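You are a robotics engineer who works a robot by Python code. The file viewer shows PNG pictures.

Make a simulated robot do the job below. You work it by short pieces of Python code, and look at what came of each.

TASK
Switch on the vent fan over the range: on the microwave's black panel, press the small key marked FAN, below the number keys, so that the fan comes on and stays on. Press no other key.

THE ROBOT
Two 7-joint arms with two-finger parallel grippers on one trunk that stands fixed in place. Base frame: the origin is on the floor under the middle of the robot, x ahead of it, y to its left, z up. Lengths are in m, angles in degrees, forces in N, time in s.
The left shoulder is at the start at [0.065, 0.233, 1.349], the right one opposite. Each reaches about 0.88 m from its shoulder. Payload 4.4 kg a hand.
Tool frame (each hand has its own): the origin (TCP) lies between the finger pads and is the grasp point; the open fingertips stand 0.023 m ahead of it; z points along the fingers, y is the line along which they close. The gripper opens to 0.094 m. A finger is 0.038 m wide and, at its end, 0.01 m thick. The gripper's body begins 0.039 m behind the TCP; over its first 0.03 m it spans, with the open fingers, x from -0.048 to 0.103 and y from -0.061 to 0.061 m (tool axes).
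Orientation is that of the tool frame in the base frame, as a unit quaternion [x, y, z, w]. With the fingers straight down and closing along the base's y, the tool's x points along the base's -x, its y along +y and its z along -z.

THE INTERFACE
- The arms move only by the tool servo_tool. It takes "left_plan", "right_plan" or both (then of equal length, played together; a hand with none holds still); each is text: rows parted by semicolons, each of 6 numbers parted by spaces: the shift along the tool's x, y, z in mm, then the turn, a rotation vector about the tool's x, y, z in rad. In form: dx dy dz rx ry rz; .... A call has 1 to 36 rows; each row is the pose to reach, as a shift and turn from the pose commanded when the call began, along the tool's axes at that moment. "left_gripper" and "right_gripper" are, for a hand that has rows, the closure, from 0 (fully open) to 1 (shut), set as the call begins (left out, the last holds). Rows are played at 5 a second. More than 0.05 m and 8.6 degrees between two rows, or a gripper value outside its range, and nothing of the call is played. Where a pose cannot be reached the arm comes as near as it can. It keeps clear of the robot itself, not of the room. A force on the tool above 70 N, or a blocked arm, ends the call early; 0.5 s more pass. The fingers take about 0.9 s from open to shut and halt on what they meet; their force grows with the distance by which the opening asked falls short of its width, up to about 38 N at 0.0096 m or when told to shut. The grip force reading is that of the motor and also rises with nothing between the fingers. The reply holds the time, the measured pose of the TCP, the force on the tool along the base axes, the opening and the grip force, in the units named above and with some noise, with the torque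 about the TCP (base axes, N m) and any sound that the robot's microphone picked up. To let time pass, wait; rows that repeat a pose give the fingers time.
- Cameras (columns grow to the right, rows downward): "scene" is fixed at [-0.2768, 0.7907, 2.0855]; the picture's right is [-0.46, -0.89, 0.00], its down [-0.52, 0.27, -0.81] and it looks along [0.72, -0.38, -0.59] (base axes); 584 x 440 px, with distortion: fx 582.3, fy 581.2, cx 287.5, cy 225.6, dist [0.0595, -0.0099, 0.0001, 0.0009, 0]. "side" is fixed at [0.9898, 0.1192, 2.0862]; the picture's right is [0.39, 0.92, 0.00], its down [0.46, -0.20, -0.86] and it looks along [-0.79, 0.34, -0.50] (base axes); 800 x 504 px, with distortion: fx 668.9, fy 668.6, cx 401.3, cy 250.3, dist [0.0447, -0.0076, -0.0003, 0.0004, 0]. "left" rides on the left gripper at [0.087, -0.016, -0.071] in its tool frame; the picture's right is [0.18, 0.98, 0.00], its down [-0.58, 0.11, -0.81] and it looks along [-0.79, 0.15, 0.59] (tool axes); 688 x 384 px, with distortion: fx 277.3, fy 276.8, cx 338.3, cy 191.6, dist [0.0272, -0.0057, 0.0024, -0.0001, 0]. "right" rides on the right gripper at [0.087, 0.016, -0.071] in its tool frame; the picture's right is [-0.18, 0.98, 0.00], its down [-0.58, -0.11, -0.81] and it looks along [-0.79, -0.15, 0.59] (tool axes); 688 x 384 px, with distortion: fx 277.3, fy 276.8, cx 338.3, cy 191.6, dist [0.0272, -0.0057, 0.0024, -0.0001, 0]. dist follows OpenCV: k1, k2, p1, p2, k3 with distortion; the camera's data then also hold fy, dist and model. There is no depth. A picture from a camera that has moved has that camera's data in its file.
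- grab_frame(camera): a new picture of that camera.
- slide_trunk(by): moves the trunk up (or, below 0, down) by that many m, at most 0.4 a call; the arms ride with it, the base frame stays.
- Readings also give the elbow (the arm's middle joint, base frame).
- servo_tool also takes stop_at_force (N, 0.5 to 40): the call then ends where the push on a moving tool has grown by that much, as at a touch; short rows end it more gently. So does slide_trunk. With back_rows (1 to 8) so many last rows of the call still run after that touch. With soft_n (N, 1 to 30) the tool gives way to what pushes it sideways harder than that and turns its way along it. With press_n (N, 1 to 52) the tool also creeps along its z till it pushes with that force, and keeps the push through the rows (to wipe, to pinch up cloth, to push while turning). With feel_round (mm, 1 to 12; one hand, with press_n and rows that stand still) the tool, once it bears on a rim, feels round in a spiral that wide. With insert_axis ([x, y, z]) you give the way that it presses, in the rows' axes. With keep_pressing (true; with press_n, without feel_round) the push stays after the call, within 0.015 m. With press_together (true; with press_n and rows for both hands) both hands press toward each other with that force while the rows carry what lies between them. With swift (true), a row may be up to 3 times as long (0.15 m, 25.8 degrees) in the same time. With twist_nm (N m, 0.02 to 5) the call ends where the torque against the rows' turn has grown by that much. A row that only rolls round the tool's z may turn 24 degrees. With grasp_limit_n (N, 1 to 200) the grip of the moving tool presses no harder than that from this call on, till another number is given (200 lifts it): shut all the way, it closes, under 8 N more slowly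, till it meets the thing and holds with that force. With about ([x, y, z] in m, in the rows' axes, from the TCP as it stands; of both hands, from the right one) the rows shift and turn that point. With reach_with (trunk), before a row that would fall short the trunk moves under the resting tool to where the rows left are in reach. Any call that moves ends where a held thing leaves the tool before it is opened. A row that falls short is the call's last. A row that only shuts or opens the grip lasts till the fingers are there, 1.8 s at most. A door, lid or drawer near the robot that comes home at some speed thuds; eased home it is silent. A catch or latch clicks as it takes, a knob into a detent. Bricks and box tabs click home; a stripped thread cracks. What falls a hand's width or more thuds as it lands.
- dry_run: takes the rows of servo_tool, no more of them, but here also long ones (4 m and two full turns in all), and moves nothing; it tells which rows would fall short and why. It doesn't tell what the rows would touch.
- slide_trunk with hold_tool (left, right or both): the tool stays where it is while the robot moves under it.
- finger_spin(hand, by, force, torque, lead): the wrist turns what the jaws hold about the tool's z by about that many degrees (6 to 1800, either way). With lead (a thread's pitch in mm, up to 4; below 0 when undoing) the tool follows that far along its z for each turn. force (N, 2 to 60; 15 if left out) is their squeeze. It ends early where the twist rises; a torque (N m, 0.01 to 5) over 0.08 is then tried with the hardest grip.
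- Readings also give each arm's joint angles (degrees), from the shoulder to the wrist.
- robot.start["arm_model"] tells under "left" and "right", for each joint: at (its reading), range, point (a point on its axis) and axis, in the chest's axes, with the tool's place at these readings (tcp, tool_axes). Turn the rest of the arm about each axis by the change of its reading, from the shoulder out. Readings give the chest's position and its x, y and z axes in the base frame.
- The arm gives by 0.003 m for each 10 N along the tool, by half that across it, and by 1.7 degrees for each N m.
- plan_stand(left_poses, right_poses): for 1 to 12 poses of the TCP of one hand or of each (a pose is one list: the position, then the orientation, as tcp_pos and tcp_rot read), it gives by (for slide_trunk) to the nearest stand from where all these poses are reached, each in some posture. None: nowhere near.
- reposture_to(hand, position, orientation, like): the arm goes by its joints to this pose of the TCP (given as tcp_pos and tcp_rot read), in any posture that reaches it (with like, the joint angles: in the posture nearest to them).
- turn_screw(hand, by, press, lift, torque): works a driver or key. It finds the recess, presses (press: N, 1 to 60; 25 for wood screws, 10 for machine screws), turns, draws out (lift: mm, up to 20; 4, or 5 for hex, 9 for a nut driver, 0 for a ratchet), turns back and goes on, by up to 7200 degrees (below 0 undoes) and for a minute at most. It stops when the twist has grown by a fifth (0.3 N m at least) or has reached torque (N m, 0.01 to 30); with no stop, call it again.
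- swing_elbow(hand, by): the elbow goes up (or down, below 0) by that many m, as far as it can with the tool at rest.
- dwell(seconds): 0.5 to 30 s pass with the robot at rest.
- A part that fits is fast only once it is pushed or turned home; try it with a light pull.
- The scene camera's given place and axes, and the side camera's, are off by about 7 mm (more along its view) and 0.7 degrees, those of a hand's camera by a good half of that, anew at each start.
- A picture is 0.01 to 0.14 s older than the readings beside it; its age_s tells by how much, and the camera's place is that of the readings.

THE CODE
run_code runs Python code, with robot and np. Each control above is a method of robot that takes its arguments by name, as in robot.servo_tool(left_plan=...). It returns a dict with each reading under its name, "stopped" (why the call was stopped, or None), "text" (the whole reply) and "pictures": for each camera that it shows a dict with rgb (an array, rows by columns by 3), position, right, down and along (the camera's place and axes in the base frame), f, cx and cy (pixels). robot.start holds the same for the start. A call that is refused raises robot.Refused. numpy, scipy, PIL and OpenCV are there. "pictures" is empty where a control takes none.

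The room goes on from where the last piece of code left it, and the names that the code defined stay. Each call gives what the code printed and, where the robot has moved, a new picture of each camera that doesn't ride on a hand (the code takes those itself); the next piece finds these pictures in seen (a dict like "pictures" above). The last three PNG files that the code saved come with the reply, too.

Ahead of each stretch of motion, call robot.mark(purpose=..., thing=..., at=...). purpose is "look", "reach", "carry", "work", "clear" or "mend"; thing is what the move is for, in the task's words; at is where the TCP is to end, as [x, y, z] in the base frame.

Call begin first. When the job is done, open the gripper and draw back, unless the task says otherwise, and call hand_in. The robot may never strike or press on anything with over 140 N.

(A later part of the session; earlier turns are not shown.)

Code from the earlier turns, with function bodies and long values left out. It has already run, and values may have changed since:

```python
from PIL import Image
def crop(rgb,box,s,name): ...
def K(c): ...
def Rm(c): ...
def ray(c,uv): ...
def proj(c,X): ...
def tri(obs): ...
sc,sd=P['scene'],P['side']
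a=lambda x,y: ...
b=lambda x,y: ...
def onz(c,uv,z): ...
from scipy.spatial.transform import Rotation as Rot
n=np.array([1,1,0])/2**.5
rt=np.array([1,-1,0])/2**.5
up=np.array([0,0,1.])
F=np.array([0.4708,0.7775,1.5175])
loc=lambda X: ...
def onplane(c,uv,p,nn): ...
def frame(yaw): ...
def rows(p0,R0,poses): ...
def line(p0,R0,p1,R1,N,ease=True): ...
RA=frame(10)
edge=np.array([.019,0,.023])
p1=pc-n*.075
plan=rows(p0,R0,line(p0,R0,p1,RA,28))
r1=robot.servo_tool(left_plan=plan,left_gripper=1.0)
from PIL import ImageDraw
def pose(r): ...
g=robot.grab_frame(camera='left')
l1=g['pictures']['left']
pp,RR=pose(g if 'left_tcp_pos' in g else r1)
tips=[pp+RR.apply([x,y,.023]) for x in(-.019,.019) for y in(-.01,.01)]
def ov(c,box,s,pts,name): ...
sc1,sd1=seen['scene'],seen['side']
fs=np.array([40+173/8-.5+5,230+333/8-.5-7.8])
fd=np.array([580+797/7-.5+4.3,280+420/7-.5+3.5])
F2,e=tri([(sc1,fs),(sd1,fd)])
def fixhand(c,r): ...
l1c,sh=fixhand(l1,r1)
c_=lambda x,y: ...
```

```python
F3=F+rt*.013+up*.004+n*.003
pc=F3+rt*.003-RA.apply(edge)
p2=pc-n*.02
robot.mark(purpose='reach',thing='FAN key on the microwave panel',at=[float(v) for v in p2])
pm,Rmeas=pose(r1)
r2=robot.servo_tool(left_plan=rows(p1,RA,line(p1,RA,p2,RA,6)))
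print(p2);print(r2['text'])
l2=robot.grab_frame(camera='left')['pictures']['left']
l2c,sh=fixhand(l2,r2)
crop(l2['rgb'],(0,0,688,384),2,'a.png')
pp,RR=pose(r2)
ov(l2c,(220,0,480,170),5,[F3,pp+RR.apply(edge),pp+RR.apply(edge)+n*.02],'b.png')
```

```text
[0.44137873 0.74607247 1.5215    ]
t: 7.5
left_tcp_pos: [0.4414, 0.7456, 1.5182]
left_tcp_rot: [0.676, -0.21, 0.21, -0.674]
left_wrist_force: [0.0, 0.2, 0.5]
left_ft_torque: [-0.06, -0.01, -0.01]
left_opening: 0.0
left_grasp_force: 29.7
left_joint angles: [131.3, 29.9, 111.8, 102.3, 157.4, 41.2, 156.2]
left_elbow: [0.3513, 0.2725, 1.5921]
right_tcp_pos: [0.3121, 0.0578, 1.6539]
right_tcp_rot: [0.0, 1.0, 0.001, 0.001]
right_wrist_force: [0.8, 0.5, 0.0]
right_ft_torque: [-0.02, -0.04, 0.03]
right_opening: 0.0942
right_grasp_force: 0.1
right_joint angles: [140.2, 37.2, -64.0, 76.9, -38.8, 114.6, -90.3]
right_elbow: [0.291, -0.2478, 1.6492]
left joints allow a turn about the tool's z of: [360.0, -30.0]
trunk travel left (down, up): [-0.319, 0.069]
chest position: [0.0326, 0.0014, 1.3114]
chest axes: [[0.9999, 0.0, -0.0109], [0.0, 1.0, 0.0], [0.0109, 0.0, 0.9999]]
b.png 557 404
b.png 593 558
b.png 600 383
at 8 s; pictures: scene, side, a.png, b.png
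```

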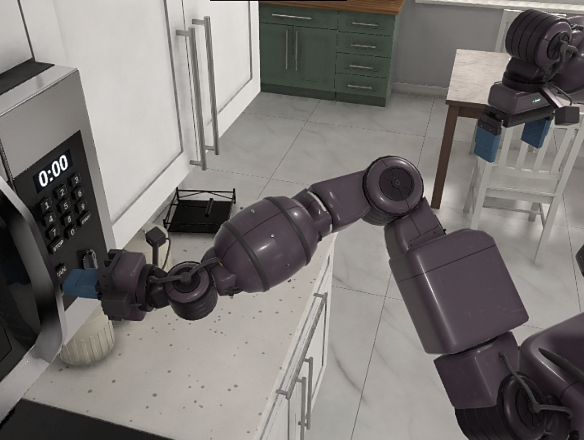

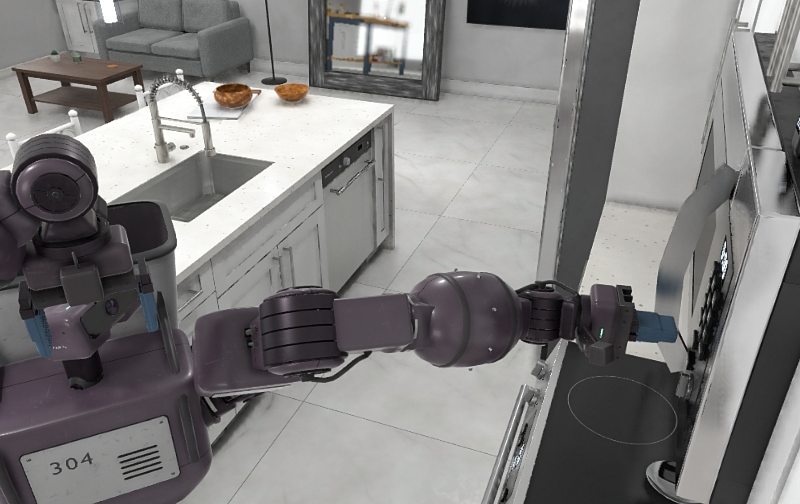

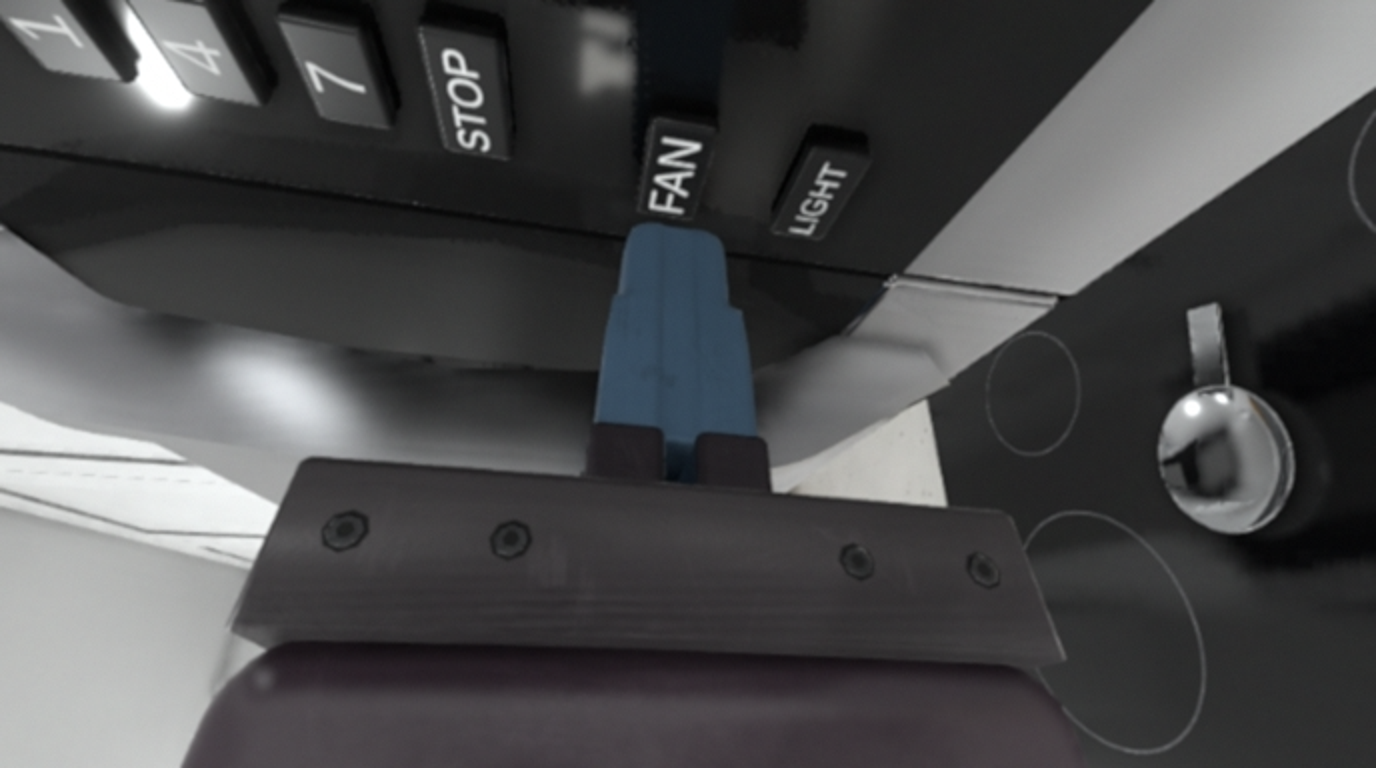

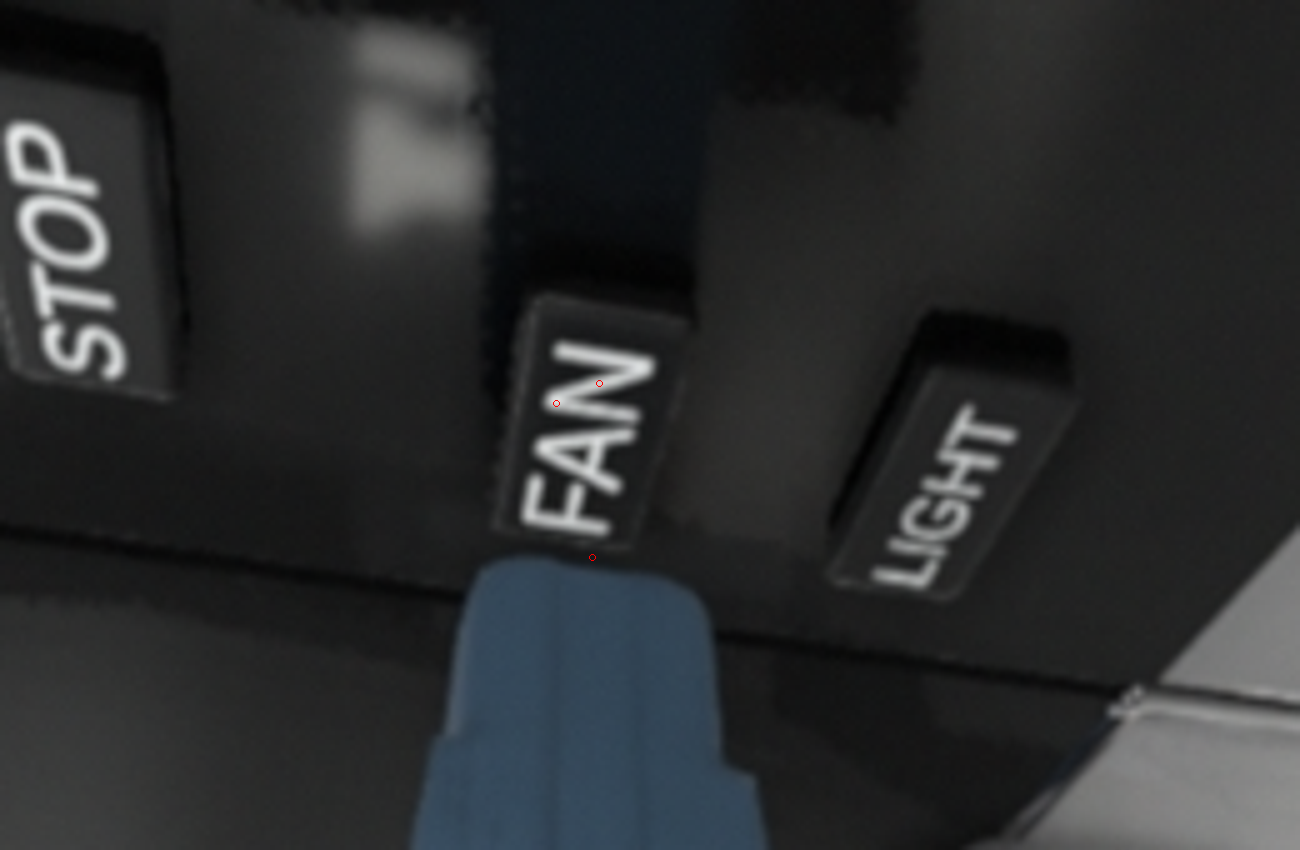

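```python
d_=lambda x,y:(220+x/5-.5,y/5-.5)
for u1,u2 in [((335,68),(526,522)),((428,85),(607,533)),((772,162),(925,590))]:
    X,e=tri([(l1c,c_(*u1)),(l2c,d_(*u2))]);print(loc(X),e)
Kc=np.mean([onplane(l2c,d_(*u),F3,n) for u in [(535,295),(692,322),(630,549),(497,530)]],0)
print('key',loc(Kc),'edge now',loc(pp+RR.apply(edge)))
before=seen['scene']['rgb'].copy()
ds=[3,7,11,14]+list(np.arange(15.5,31,1.5))
dz=-.0015
poses=[(p2+n*d/1000+up*dz*min(1,d/11),RA) for d in ds]+[(p2-n*d/1000+up*dz,RA) for d in (2,10)]
robot.mark(purpose='work',thing='FAN key on the microwave panel',at=[float(v) for v in pc+up*dz+n*.003])
r3=robot.servo_tool(left_plan=rows(p2,RA,poses),stop_at_force=6,back_rows=2)
print(r3['text'])
l3=robot.grab_frame(camera='left')['pictures']['left']
crop(l3['rgb'],(0,0,688,384),2,'a.png')
s3=robot.grab_frame(camera='scene')['pictures']['scene']
crop(s3['rgb'],(10,120,140,320),5,'b.png')
```

```text
[0.0013 0.0065 0.0006] [0.0015, 0.0015]
[ 0.0016 -0.0017  0.0006] [0.0013, 0.0013]
[ 0.0022 -0.034   0.0023] [0.0011, 0.0011]
key [ 0.01    0.0007 -0.003 ] edge now [0.0163 0.0007 0.0173]
t: 11.9
left_tcp_pos: [0.4284, 0.7323, 1.5188]
left_tcp_rot: [0.676, -0.211, 0.21, -0.674]
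left_wrist_force: [-0.1, 0.0, 0.2]
left_ft_torque: [-0.03, 0.02, 0.01]
left_opening: 0.0
left_grasp_force: 29.2
left_joint angles: [132.4, 28.4, 111.2, 106.0, 157.5, 43.2, 155.5]
left_elbow: [0.3467, 0.2596, 1.5972]
right_tcp_pos: [0.3118, 0.0574, 1.654]
right_tcp_rot: [0.0, 1.0, 0.001, 0.001]
right_wrist_force: [0.3, 0.0, -0.3]
right_ft_torque: [-0.05, 0.01, 0.01]
right_opening: 0.0942
right_grasp_force: 0.0
right_joint angles: [140.2, 37.2, -64.0, 76.9, -38.8, 114.6, -90.3]
right_elbow: [0.291, -0.2478, 1.6492]
left joints allow a turn about the tool's z of: [360.0, -40.0]
a touch in row 12; it went on from row 16
trunk travel left (down, up): [-0.319, 0.069]
chest position: [0.0324, 0.0011, 1.3114]
chest axes: [[0.9999, 0.0, -0.0107], [0.0, 1.0, 0.0003], [0.0107, -0.0003, 0.9999]]
heard: click
at 14 s; pictures: scene, side, a.png, b.png
```

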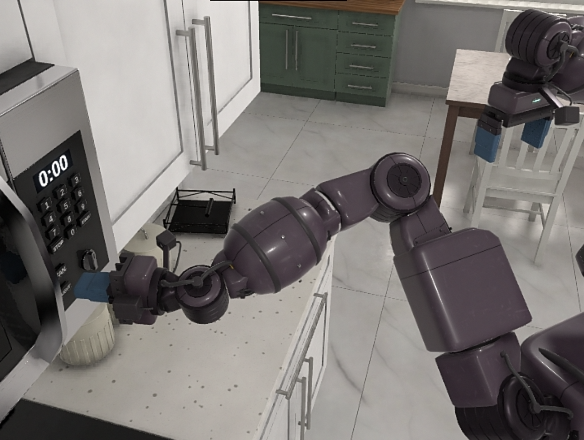

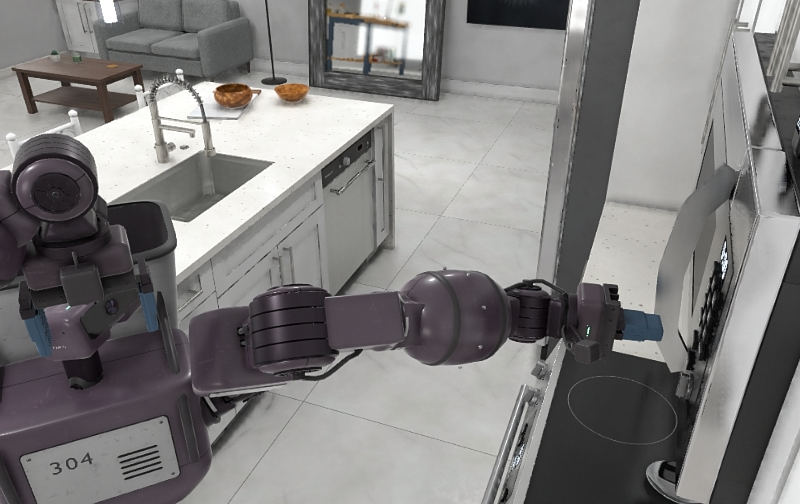

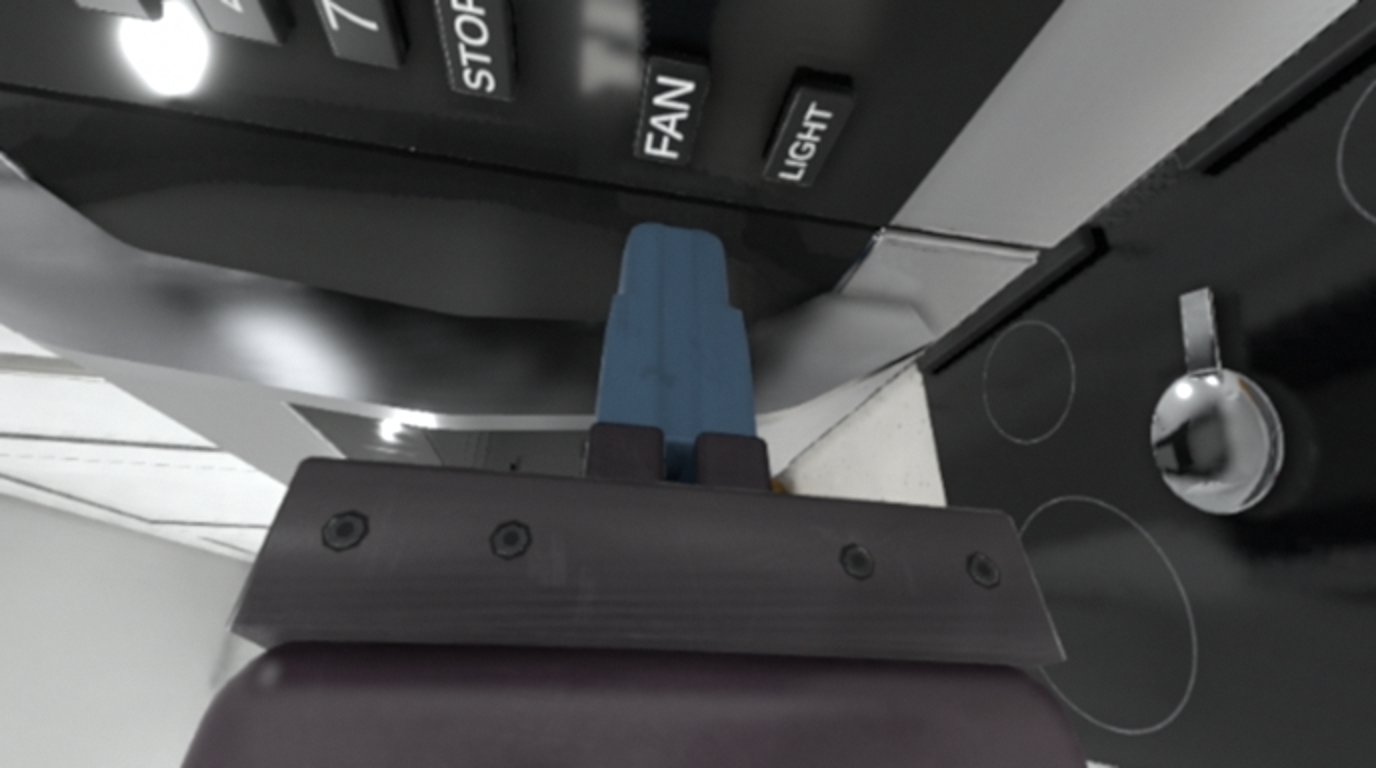

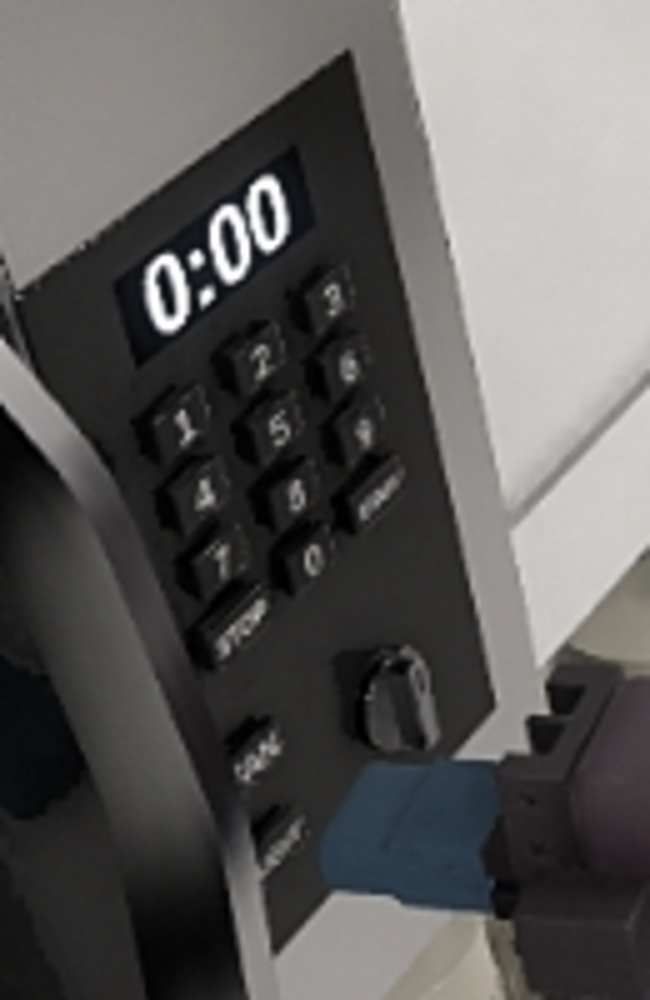

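```python
def trio(ims,box,s,name):
    o=[np.array(Image.fromarray(i).crop(box).resize(((box[2]-box[0])*s,(box[3]-box[1])*s),Image.BICUBIC)) for i in ims]
    Image.fromarray(np.hstack(o)).save(name)
df=lambda x,y:np.clip(np.abs(x.astype(int)-y)*4,0,255).astype(np.uint8)
s3=seen['scene'];d3=seen['side']
trio([sc['rgb'],before,s3['rgb'],df(sc['rgb'],s3['rgb'])],(0,50,130,440),3,'a.png')
trio([sd['rgb'],d3['rgb'],df(sd['rgb'],d3['rgb'])],(640,10,800,420),3,'b.png')
print({k:v for k,v in r3.items() if k not in('text','pictures')})
```

```text
{'stopped': None, 't': 11.9, 'left_tcp_pos': [0.4284, 0.7323, 1.5188], 'left_tcp_rot': [0.676, -0.211, 0.21, -0.674], 'left_wrist_force': [-0.1, 0.0, 0.2], 'left_ft_torque': [-0.03, 0.02, 0.01], 'left_opening': 0.0, 'left_grasp_force': 29.2, 'left_joint angles': [132.4, 28.4, 111.2, 106.0, 157.5, 43.2, 155.5], 'left_elbow': [0.3467, 0.2596, 1.5972], 'right_tcp_pos': [0.3118, 0.0574, 1.654], 'right_tcp_rot': [0.0, 1.0, 0.001, 0.001], 'right_wrist_force': [0.3, 0.0, -0.3], 'right_ft_torque': [-0.05, 0.01, 0.01], 'right_opening': 0.0942, 'right_grasp_force': 0.0, 'right_joint angles': [140.2, 37.2, -64.0, 76.9, -38.8, 114.6, -90.3], 'right_elbow': [0.291, -0.2478, 1.6492], "left joints allow a turn about the tool's z of": [360.0, -40.0], 'a touch in row 12; it went on from row 16': '', 'trunk travel left (down, up)': [-0.319, 0.069], 'chest position': [0.0324, 0.0011, 1.3114], 'chest axes': [[0.9999, 0.0, -0.0107], [0.0, 1.0, 0.0003], [0.0107, -0.0003, 0.9999]], 'heard': 'click'}
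at 14 s; pictures: a.png, b.png
```

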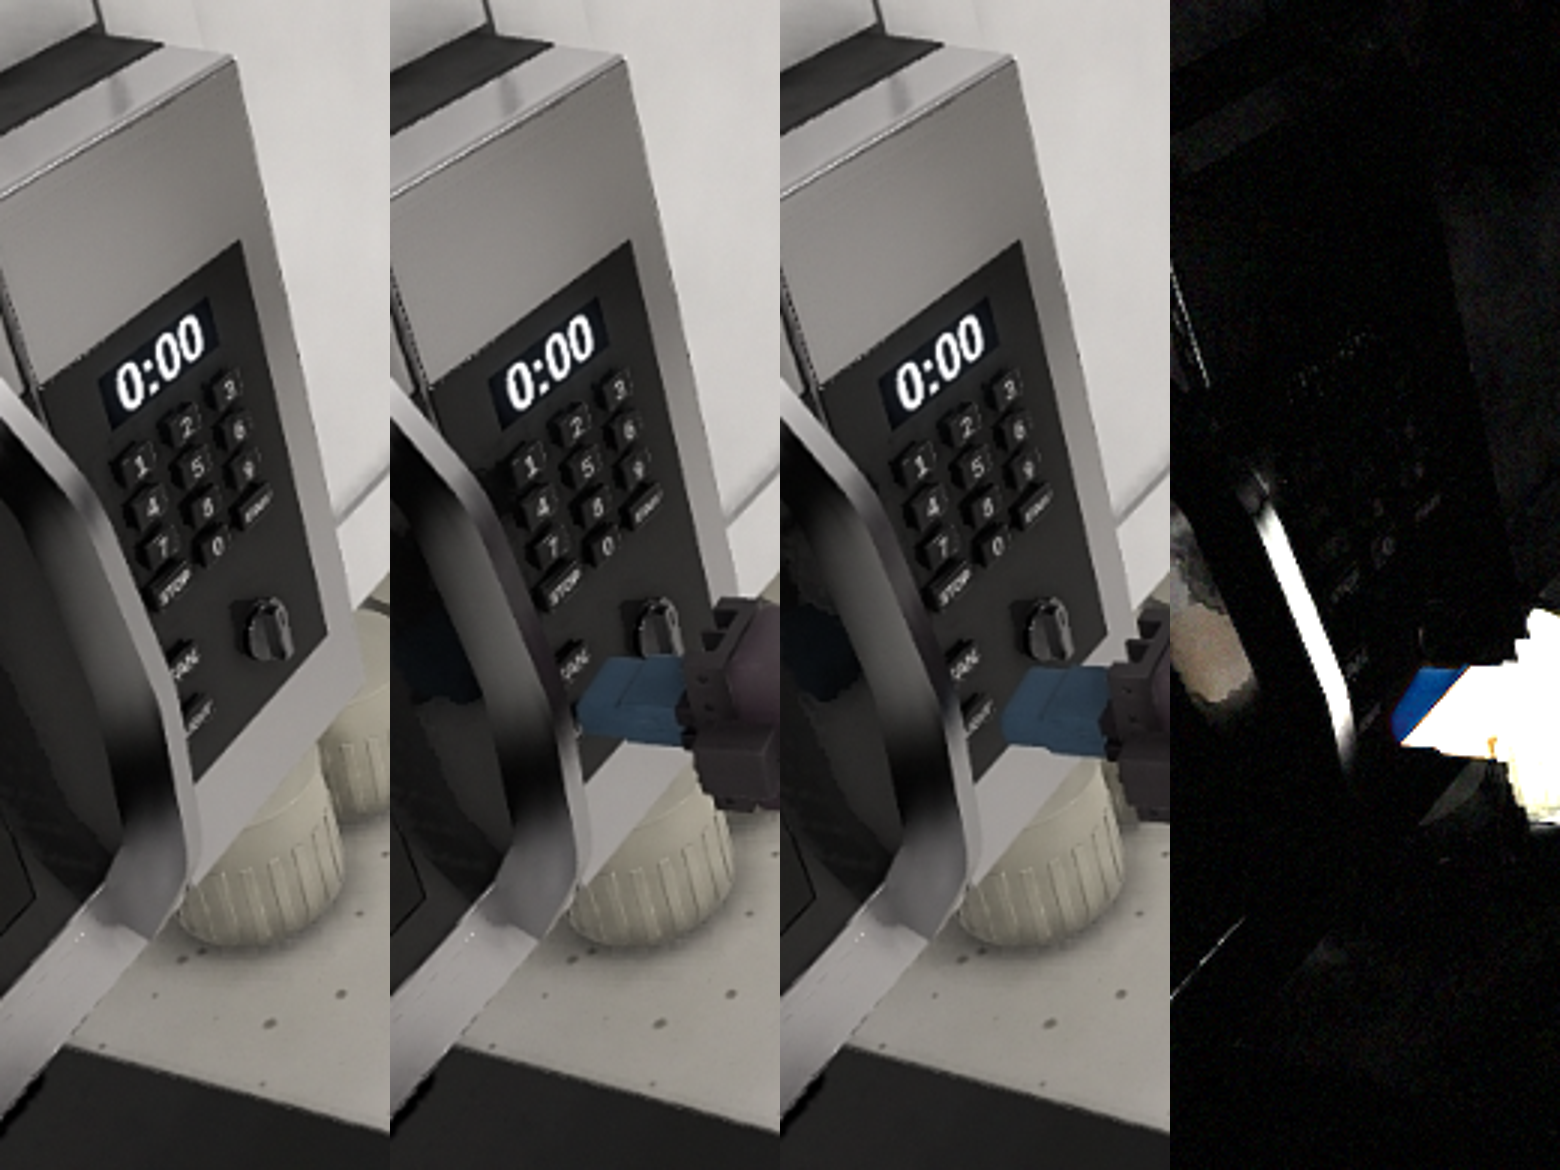

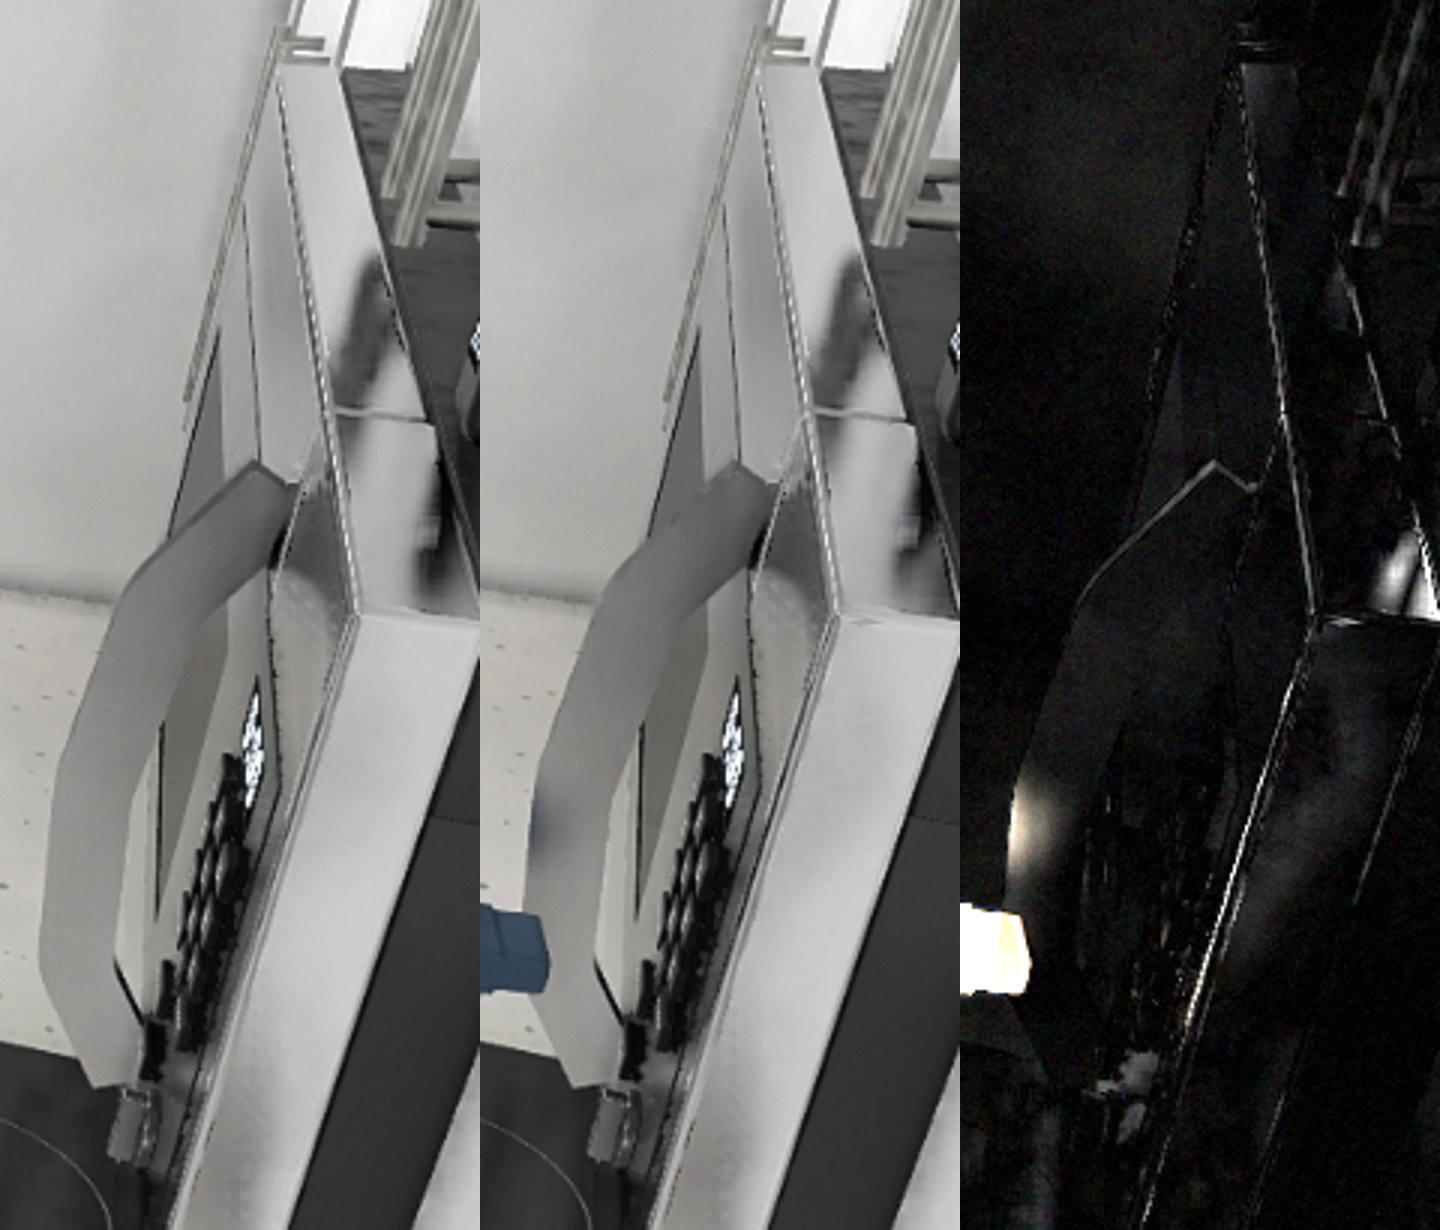

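```python
r4=robot.dwell(seconds=0.5);print(r4['text'])
```

```text
t: 16.9
left_tcp_pos: [0.4287, 0.7326, 1.5185]
left_tcp_rot: [0.676, -0.211, 0.211, -0.674]
left_wrist_force: [0.3, 0.2, 0.2]
left_mean force: [0.27, -0.03, 0.03]
left_ft_torque: [-0.02, 0.02, -0.01]
left_opening: 0.0
left_grasp_force: 29.9
left_joint angles: [132.4, 28.4, 111.2, 106.0, 157.5, 43.2, 155.5]
left_elbow: [0.3467, 0.2596, 1.5972]
right_tcp_pos: [0.3121, 0.0578, 1.6539]
right_tcp_rot: [0.0, 1.0, 0.001, 0.001]
right_wrist_force: [-0.3, 0.1, 0.1]
right_mean force: [0.01, 0.04, 0.06]
right_ft_torque: [-0.01, 0.01, 0.02]
right_opening: 0.0942
right_grasp_force: 0.1
right_joint angles: [140.2, 37.2, -64.0, 76.9, -38.8, 114.6, -90.3]
right_elbow: [0.291, -0.2478, 1.6492]
trunk travel left (down, up): [-0.319, 0.069]
chest position: [0.0326, 0.0014, 1.3114]
chest axes: [[0.9999, 0.0, -0.0109], [0.0, 1.0, 0.0], [0.0109, 0.0, 0.9999]]
at 18 s; pictures: scene, side
```

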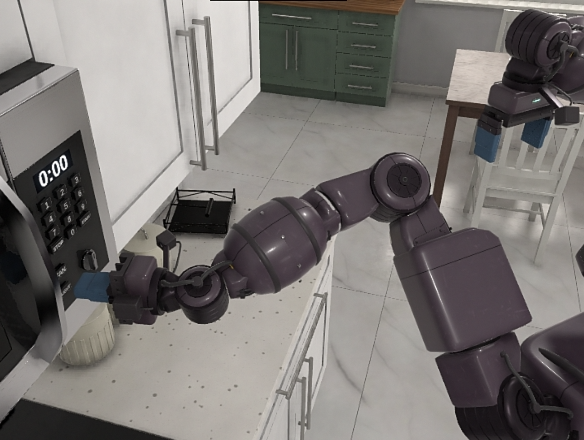

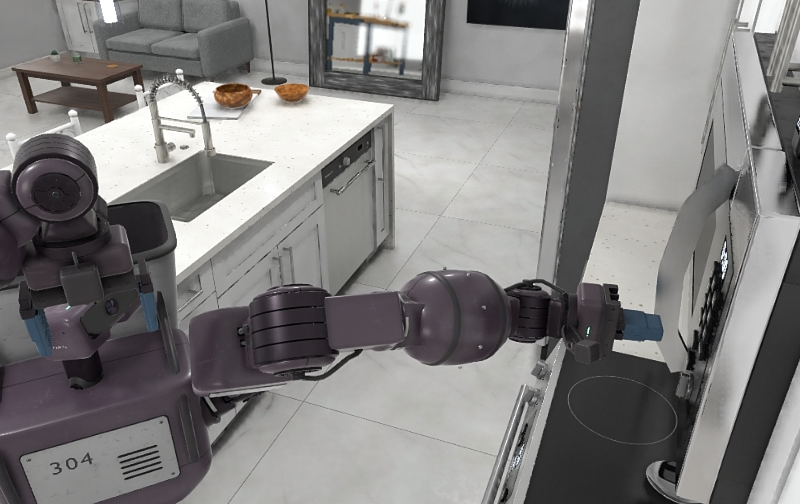

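```python
s4,d4=seen['scene'],seen['side']
g=robot.grab_frame(camera='left');l4=g['pictures']['left'];print(g['text'])
Image.fromarray(np.vstack([np.hstack([df(s3['rgb'],s4['rgb']),df(before,s4['rgb'])])])).save('a.png')
Image.fromarray(np.vstack([df(d3['rgb'],d4['rgb']),df(sd1['rgb'],d4['rgb'])])).save('b.png')
Image.fromarray(np.vstack([l4['rgb'],df(l3['rgb'],l4['rgb'])])).save('c.png')
```

```text
taken
at 20 s; pictures: a.png, b.png, c.png
```

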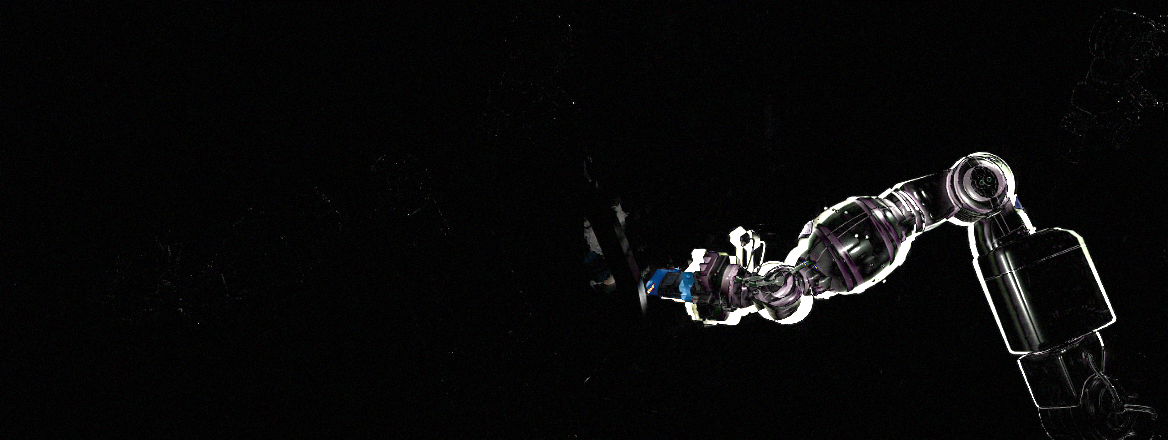

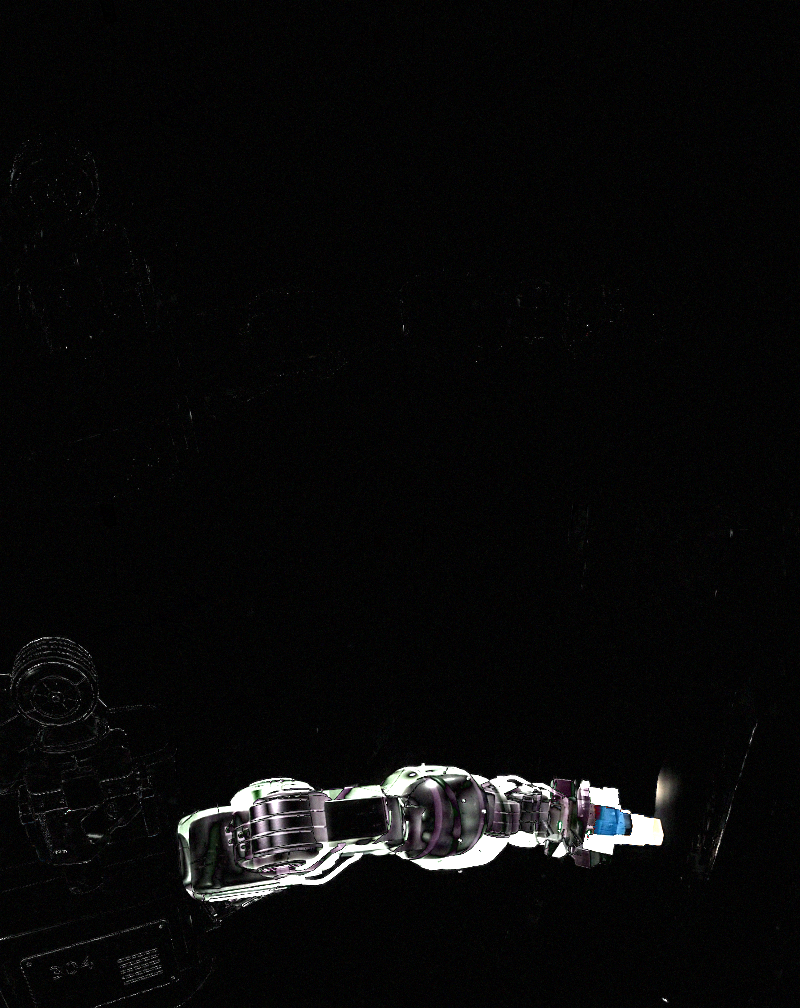

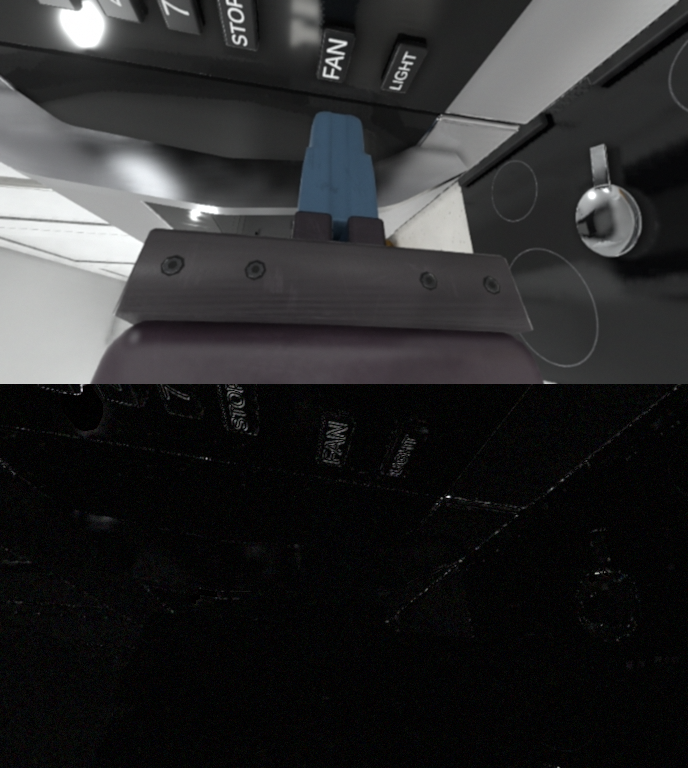

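```python
pn,_=pose(r4); pe=pn-n*.11
plan=rows(pn,RA,line(pn,RA,pe,RA,7))
t=robot.dry_run(left_plan=plan)['text'];print(t)
if 'every row' in t:
    robot.mark(purpose='clear',thing='FAN key on the microwave panel',at=[float(v) for v in pe])
    r5=robot.servo_tool(left_plan=plan,left_gripper=0.0);print(r5['text'])
```

```text
every row is in reach
t: 24.7
left_tcp_pos: [0.3509, 0.6563, 1.5192]
left_tcp_rot: [0.676, -0.21, 0.211, -0.674]
left_wrist_force: [1.1, -0.4, 0.3]
left_ft_torque: [-0.01, -0.01, -0.01]
left_opening: 0.0944
left_grasp_force: 0.0
left_joint angles: [140.2, 19.8, 106.3, 125.6, 153.9, 52.1, 152.2]
left_elbow: [0.318, 0.1986, 1.6279]
right_tcp_pos: [0.3119, 0.0576, 1.654]
right_tcp_rot: [0.0, 1.0, 0.001, 0.001]
right_wrist_force: [0.4, -0.9, -0.2]
right_ft_torque: [-0.01, 0.03, 0.02]
right_opening: 0.0942
right_grasp_force: 0.1
right_joint angles: [140.2, 37.2, -64.0, 76.9, -38.8, 114.6, -90.3]
right_elbow: [0.291, -0.2478, 1.6492]
left joints allow a turn about the tool's z of: [360.0, -40.0]
trunk travel left (down, up): [-0.319, 0.069]
chest position: [0.0325, 0.0013, 1.3114]
chest axes: [[0.9999, 0.0, -0.0108], [0.0, 1.0, 0.0001], [0.0108, -0.0001, 0.9999]]
at 25 s; pictures: scene, side
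```

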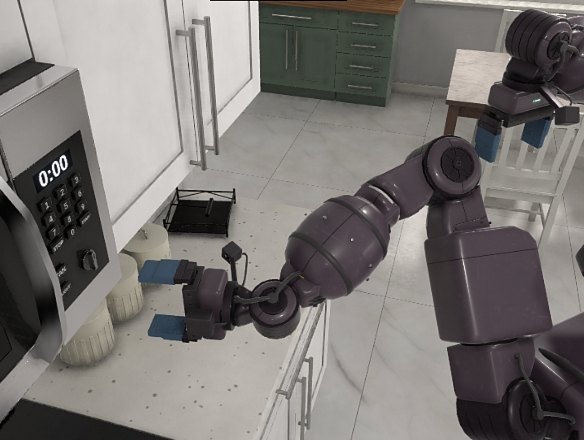

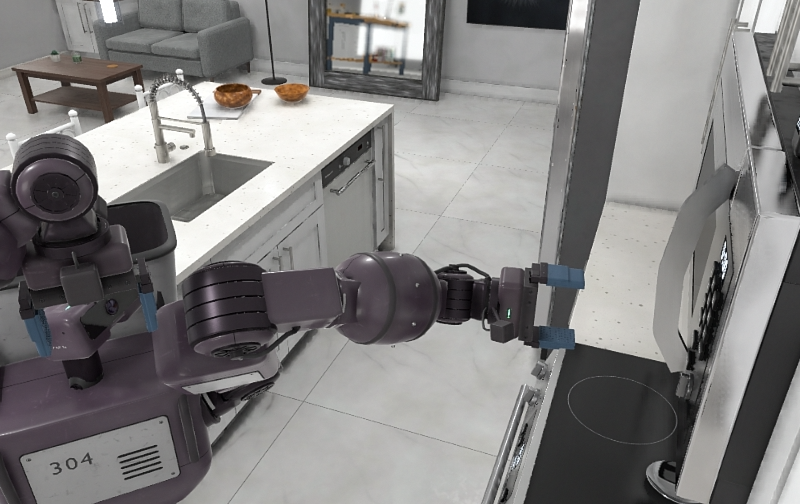

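Request:
hand_in()

```text
Handed in.
```

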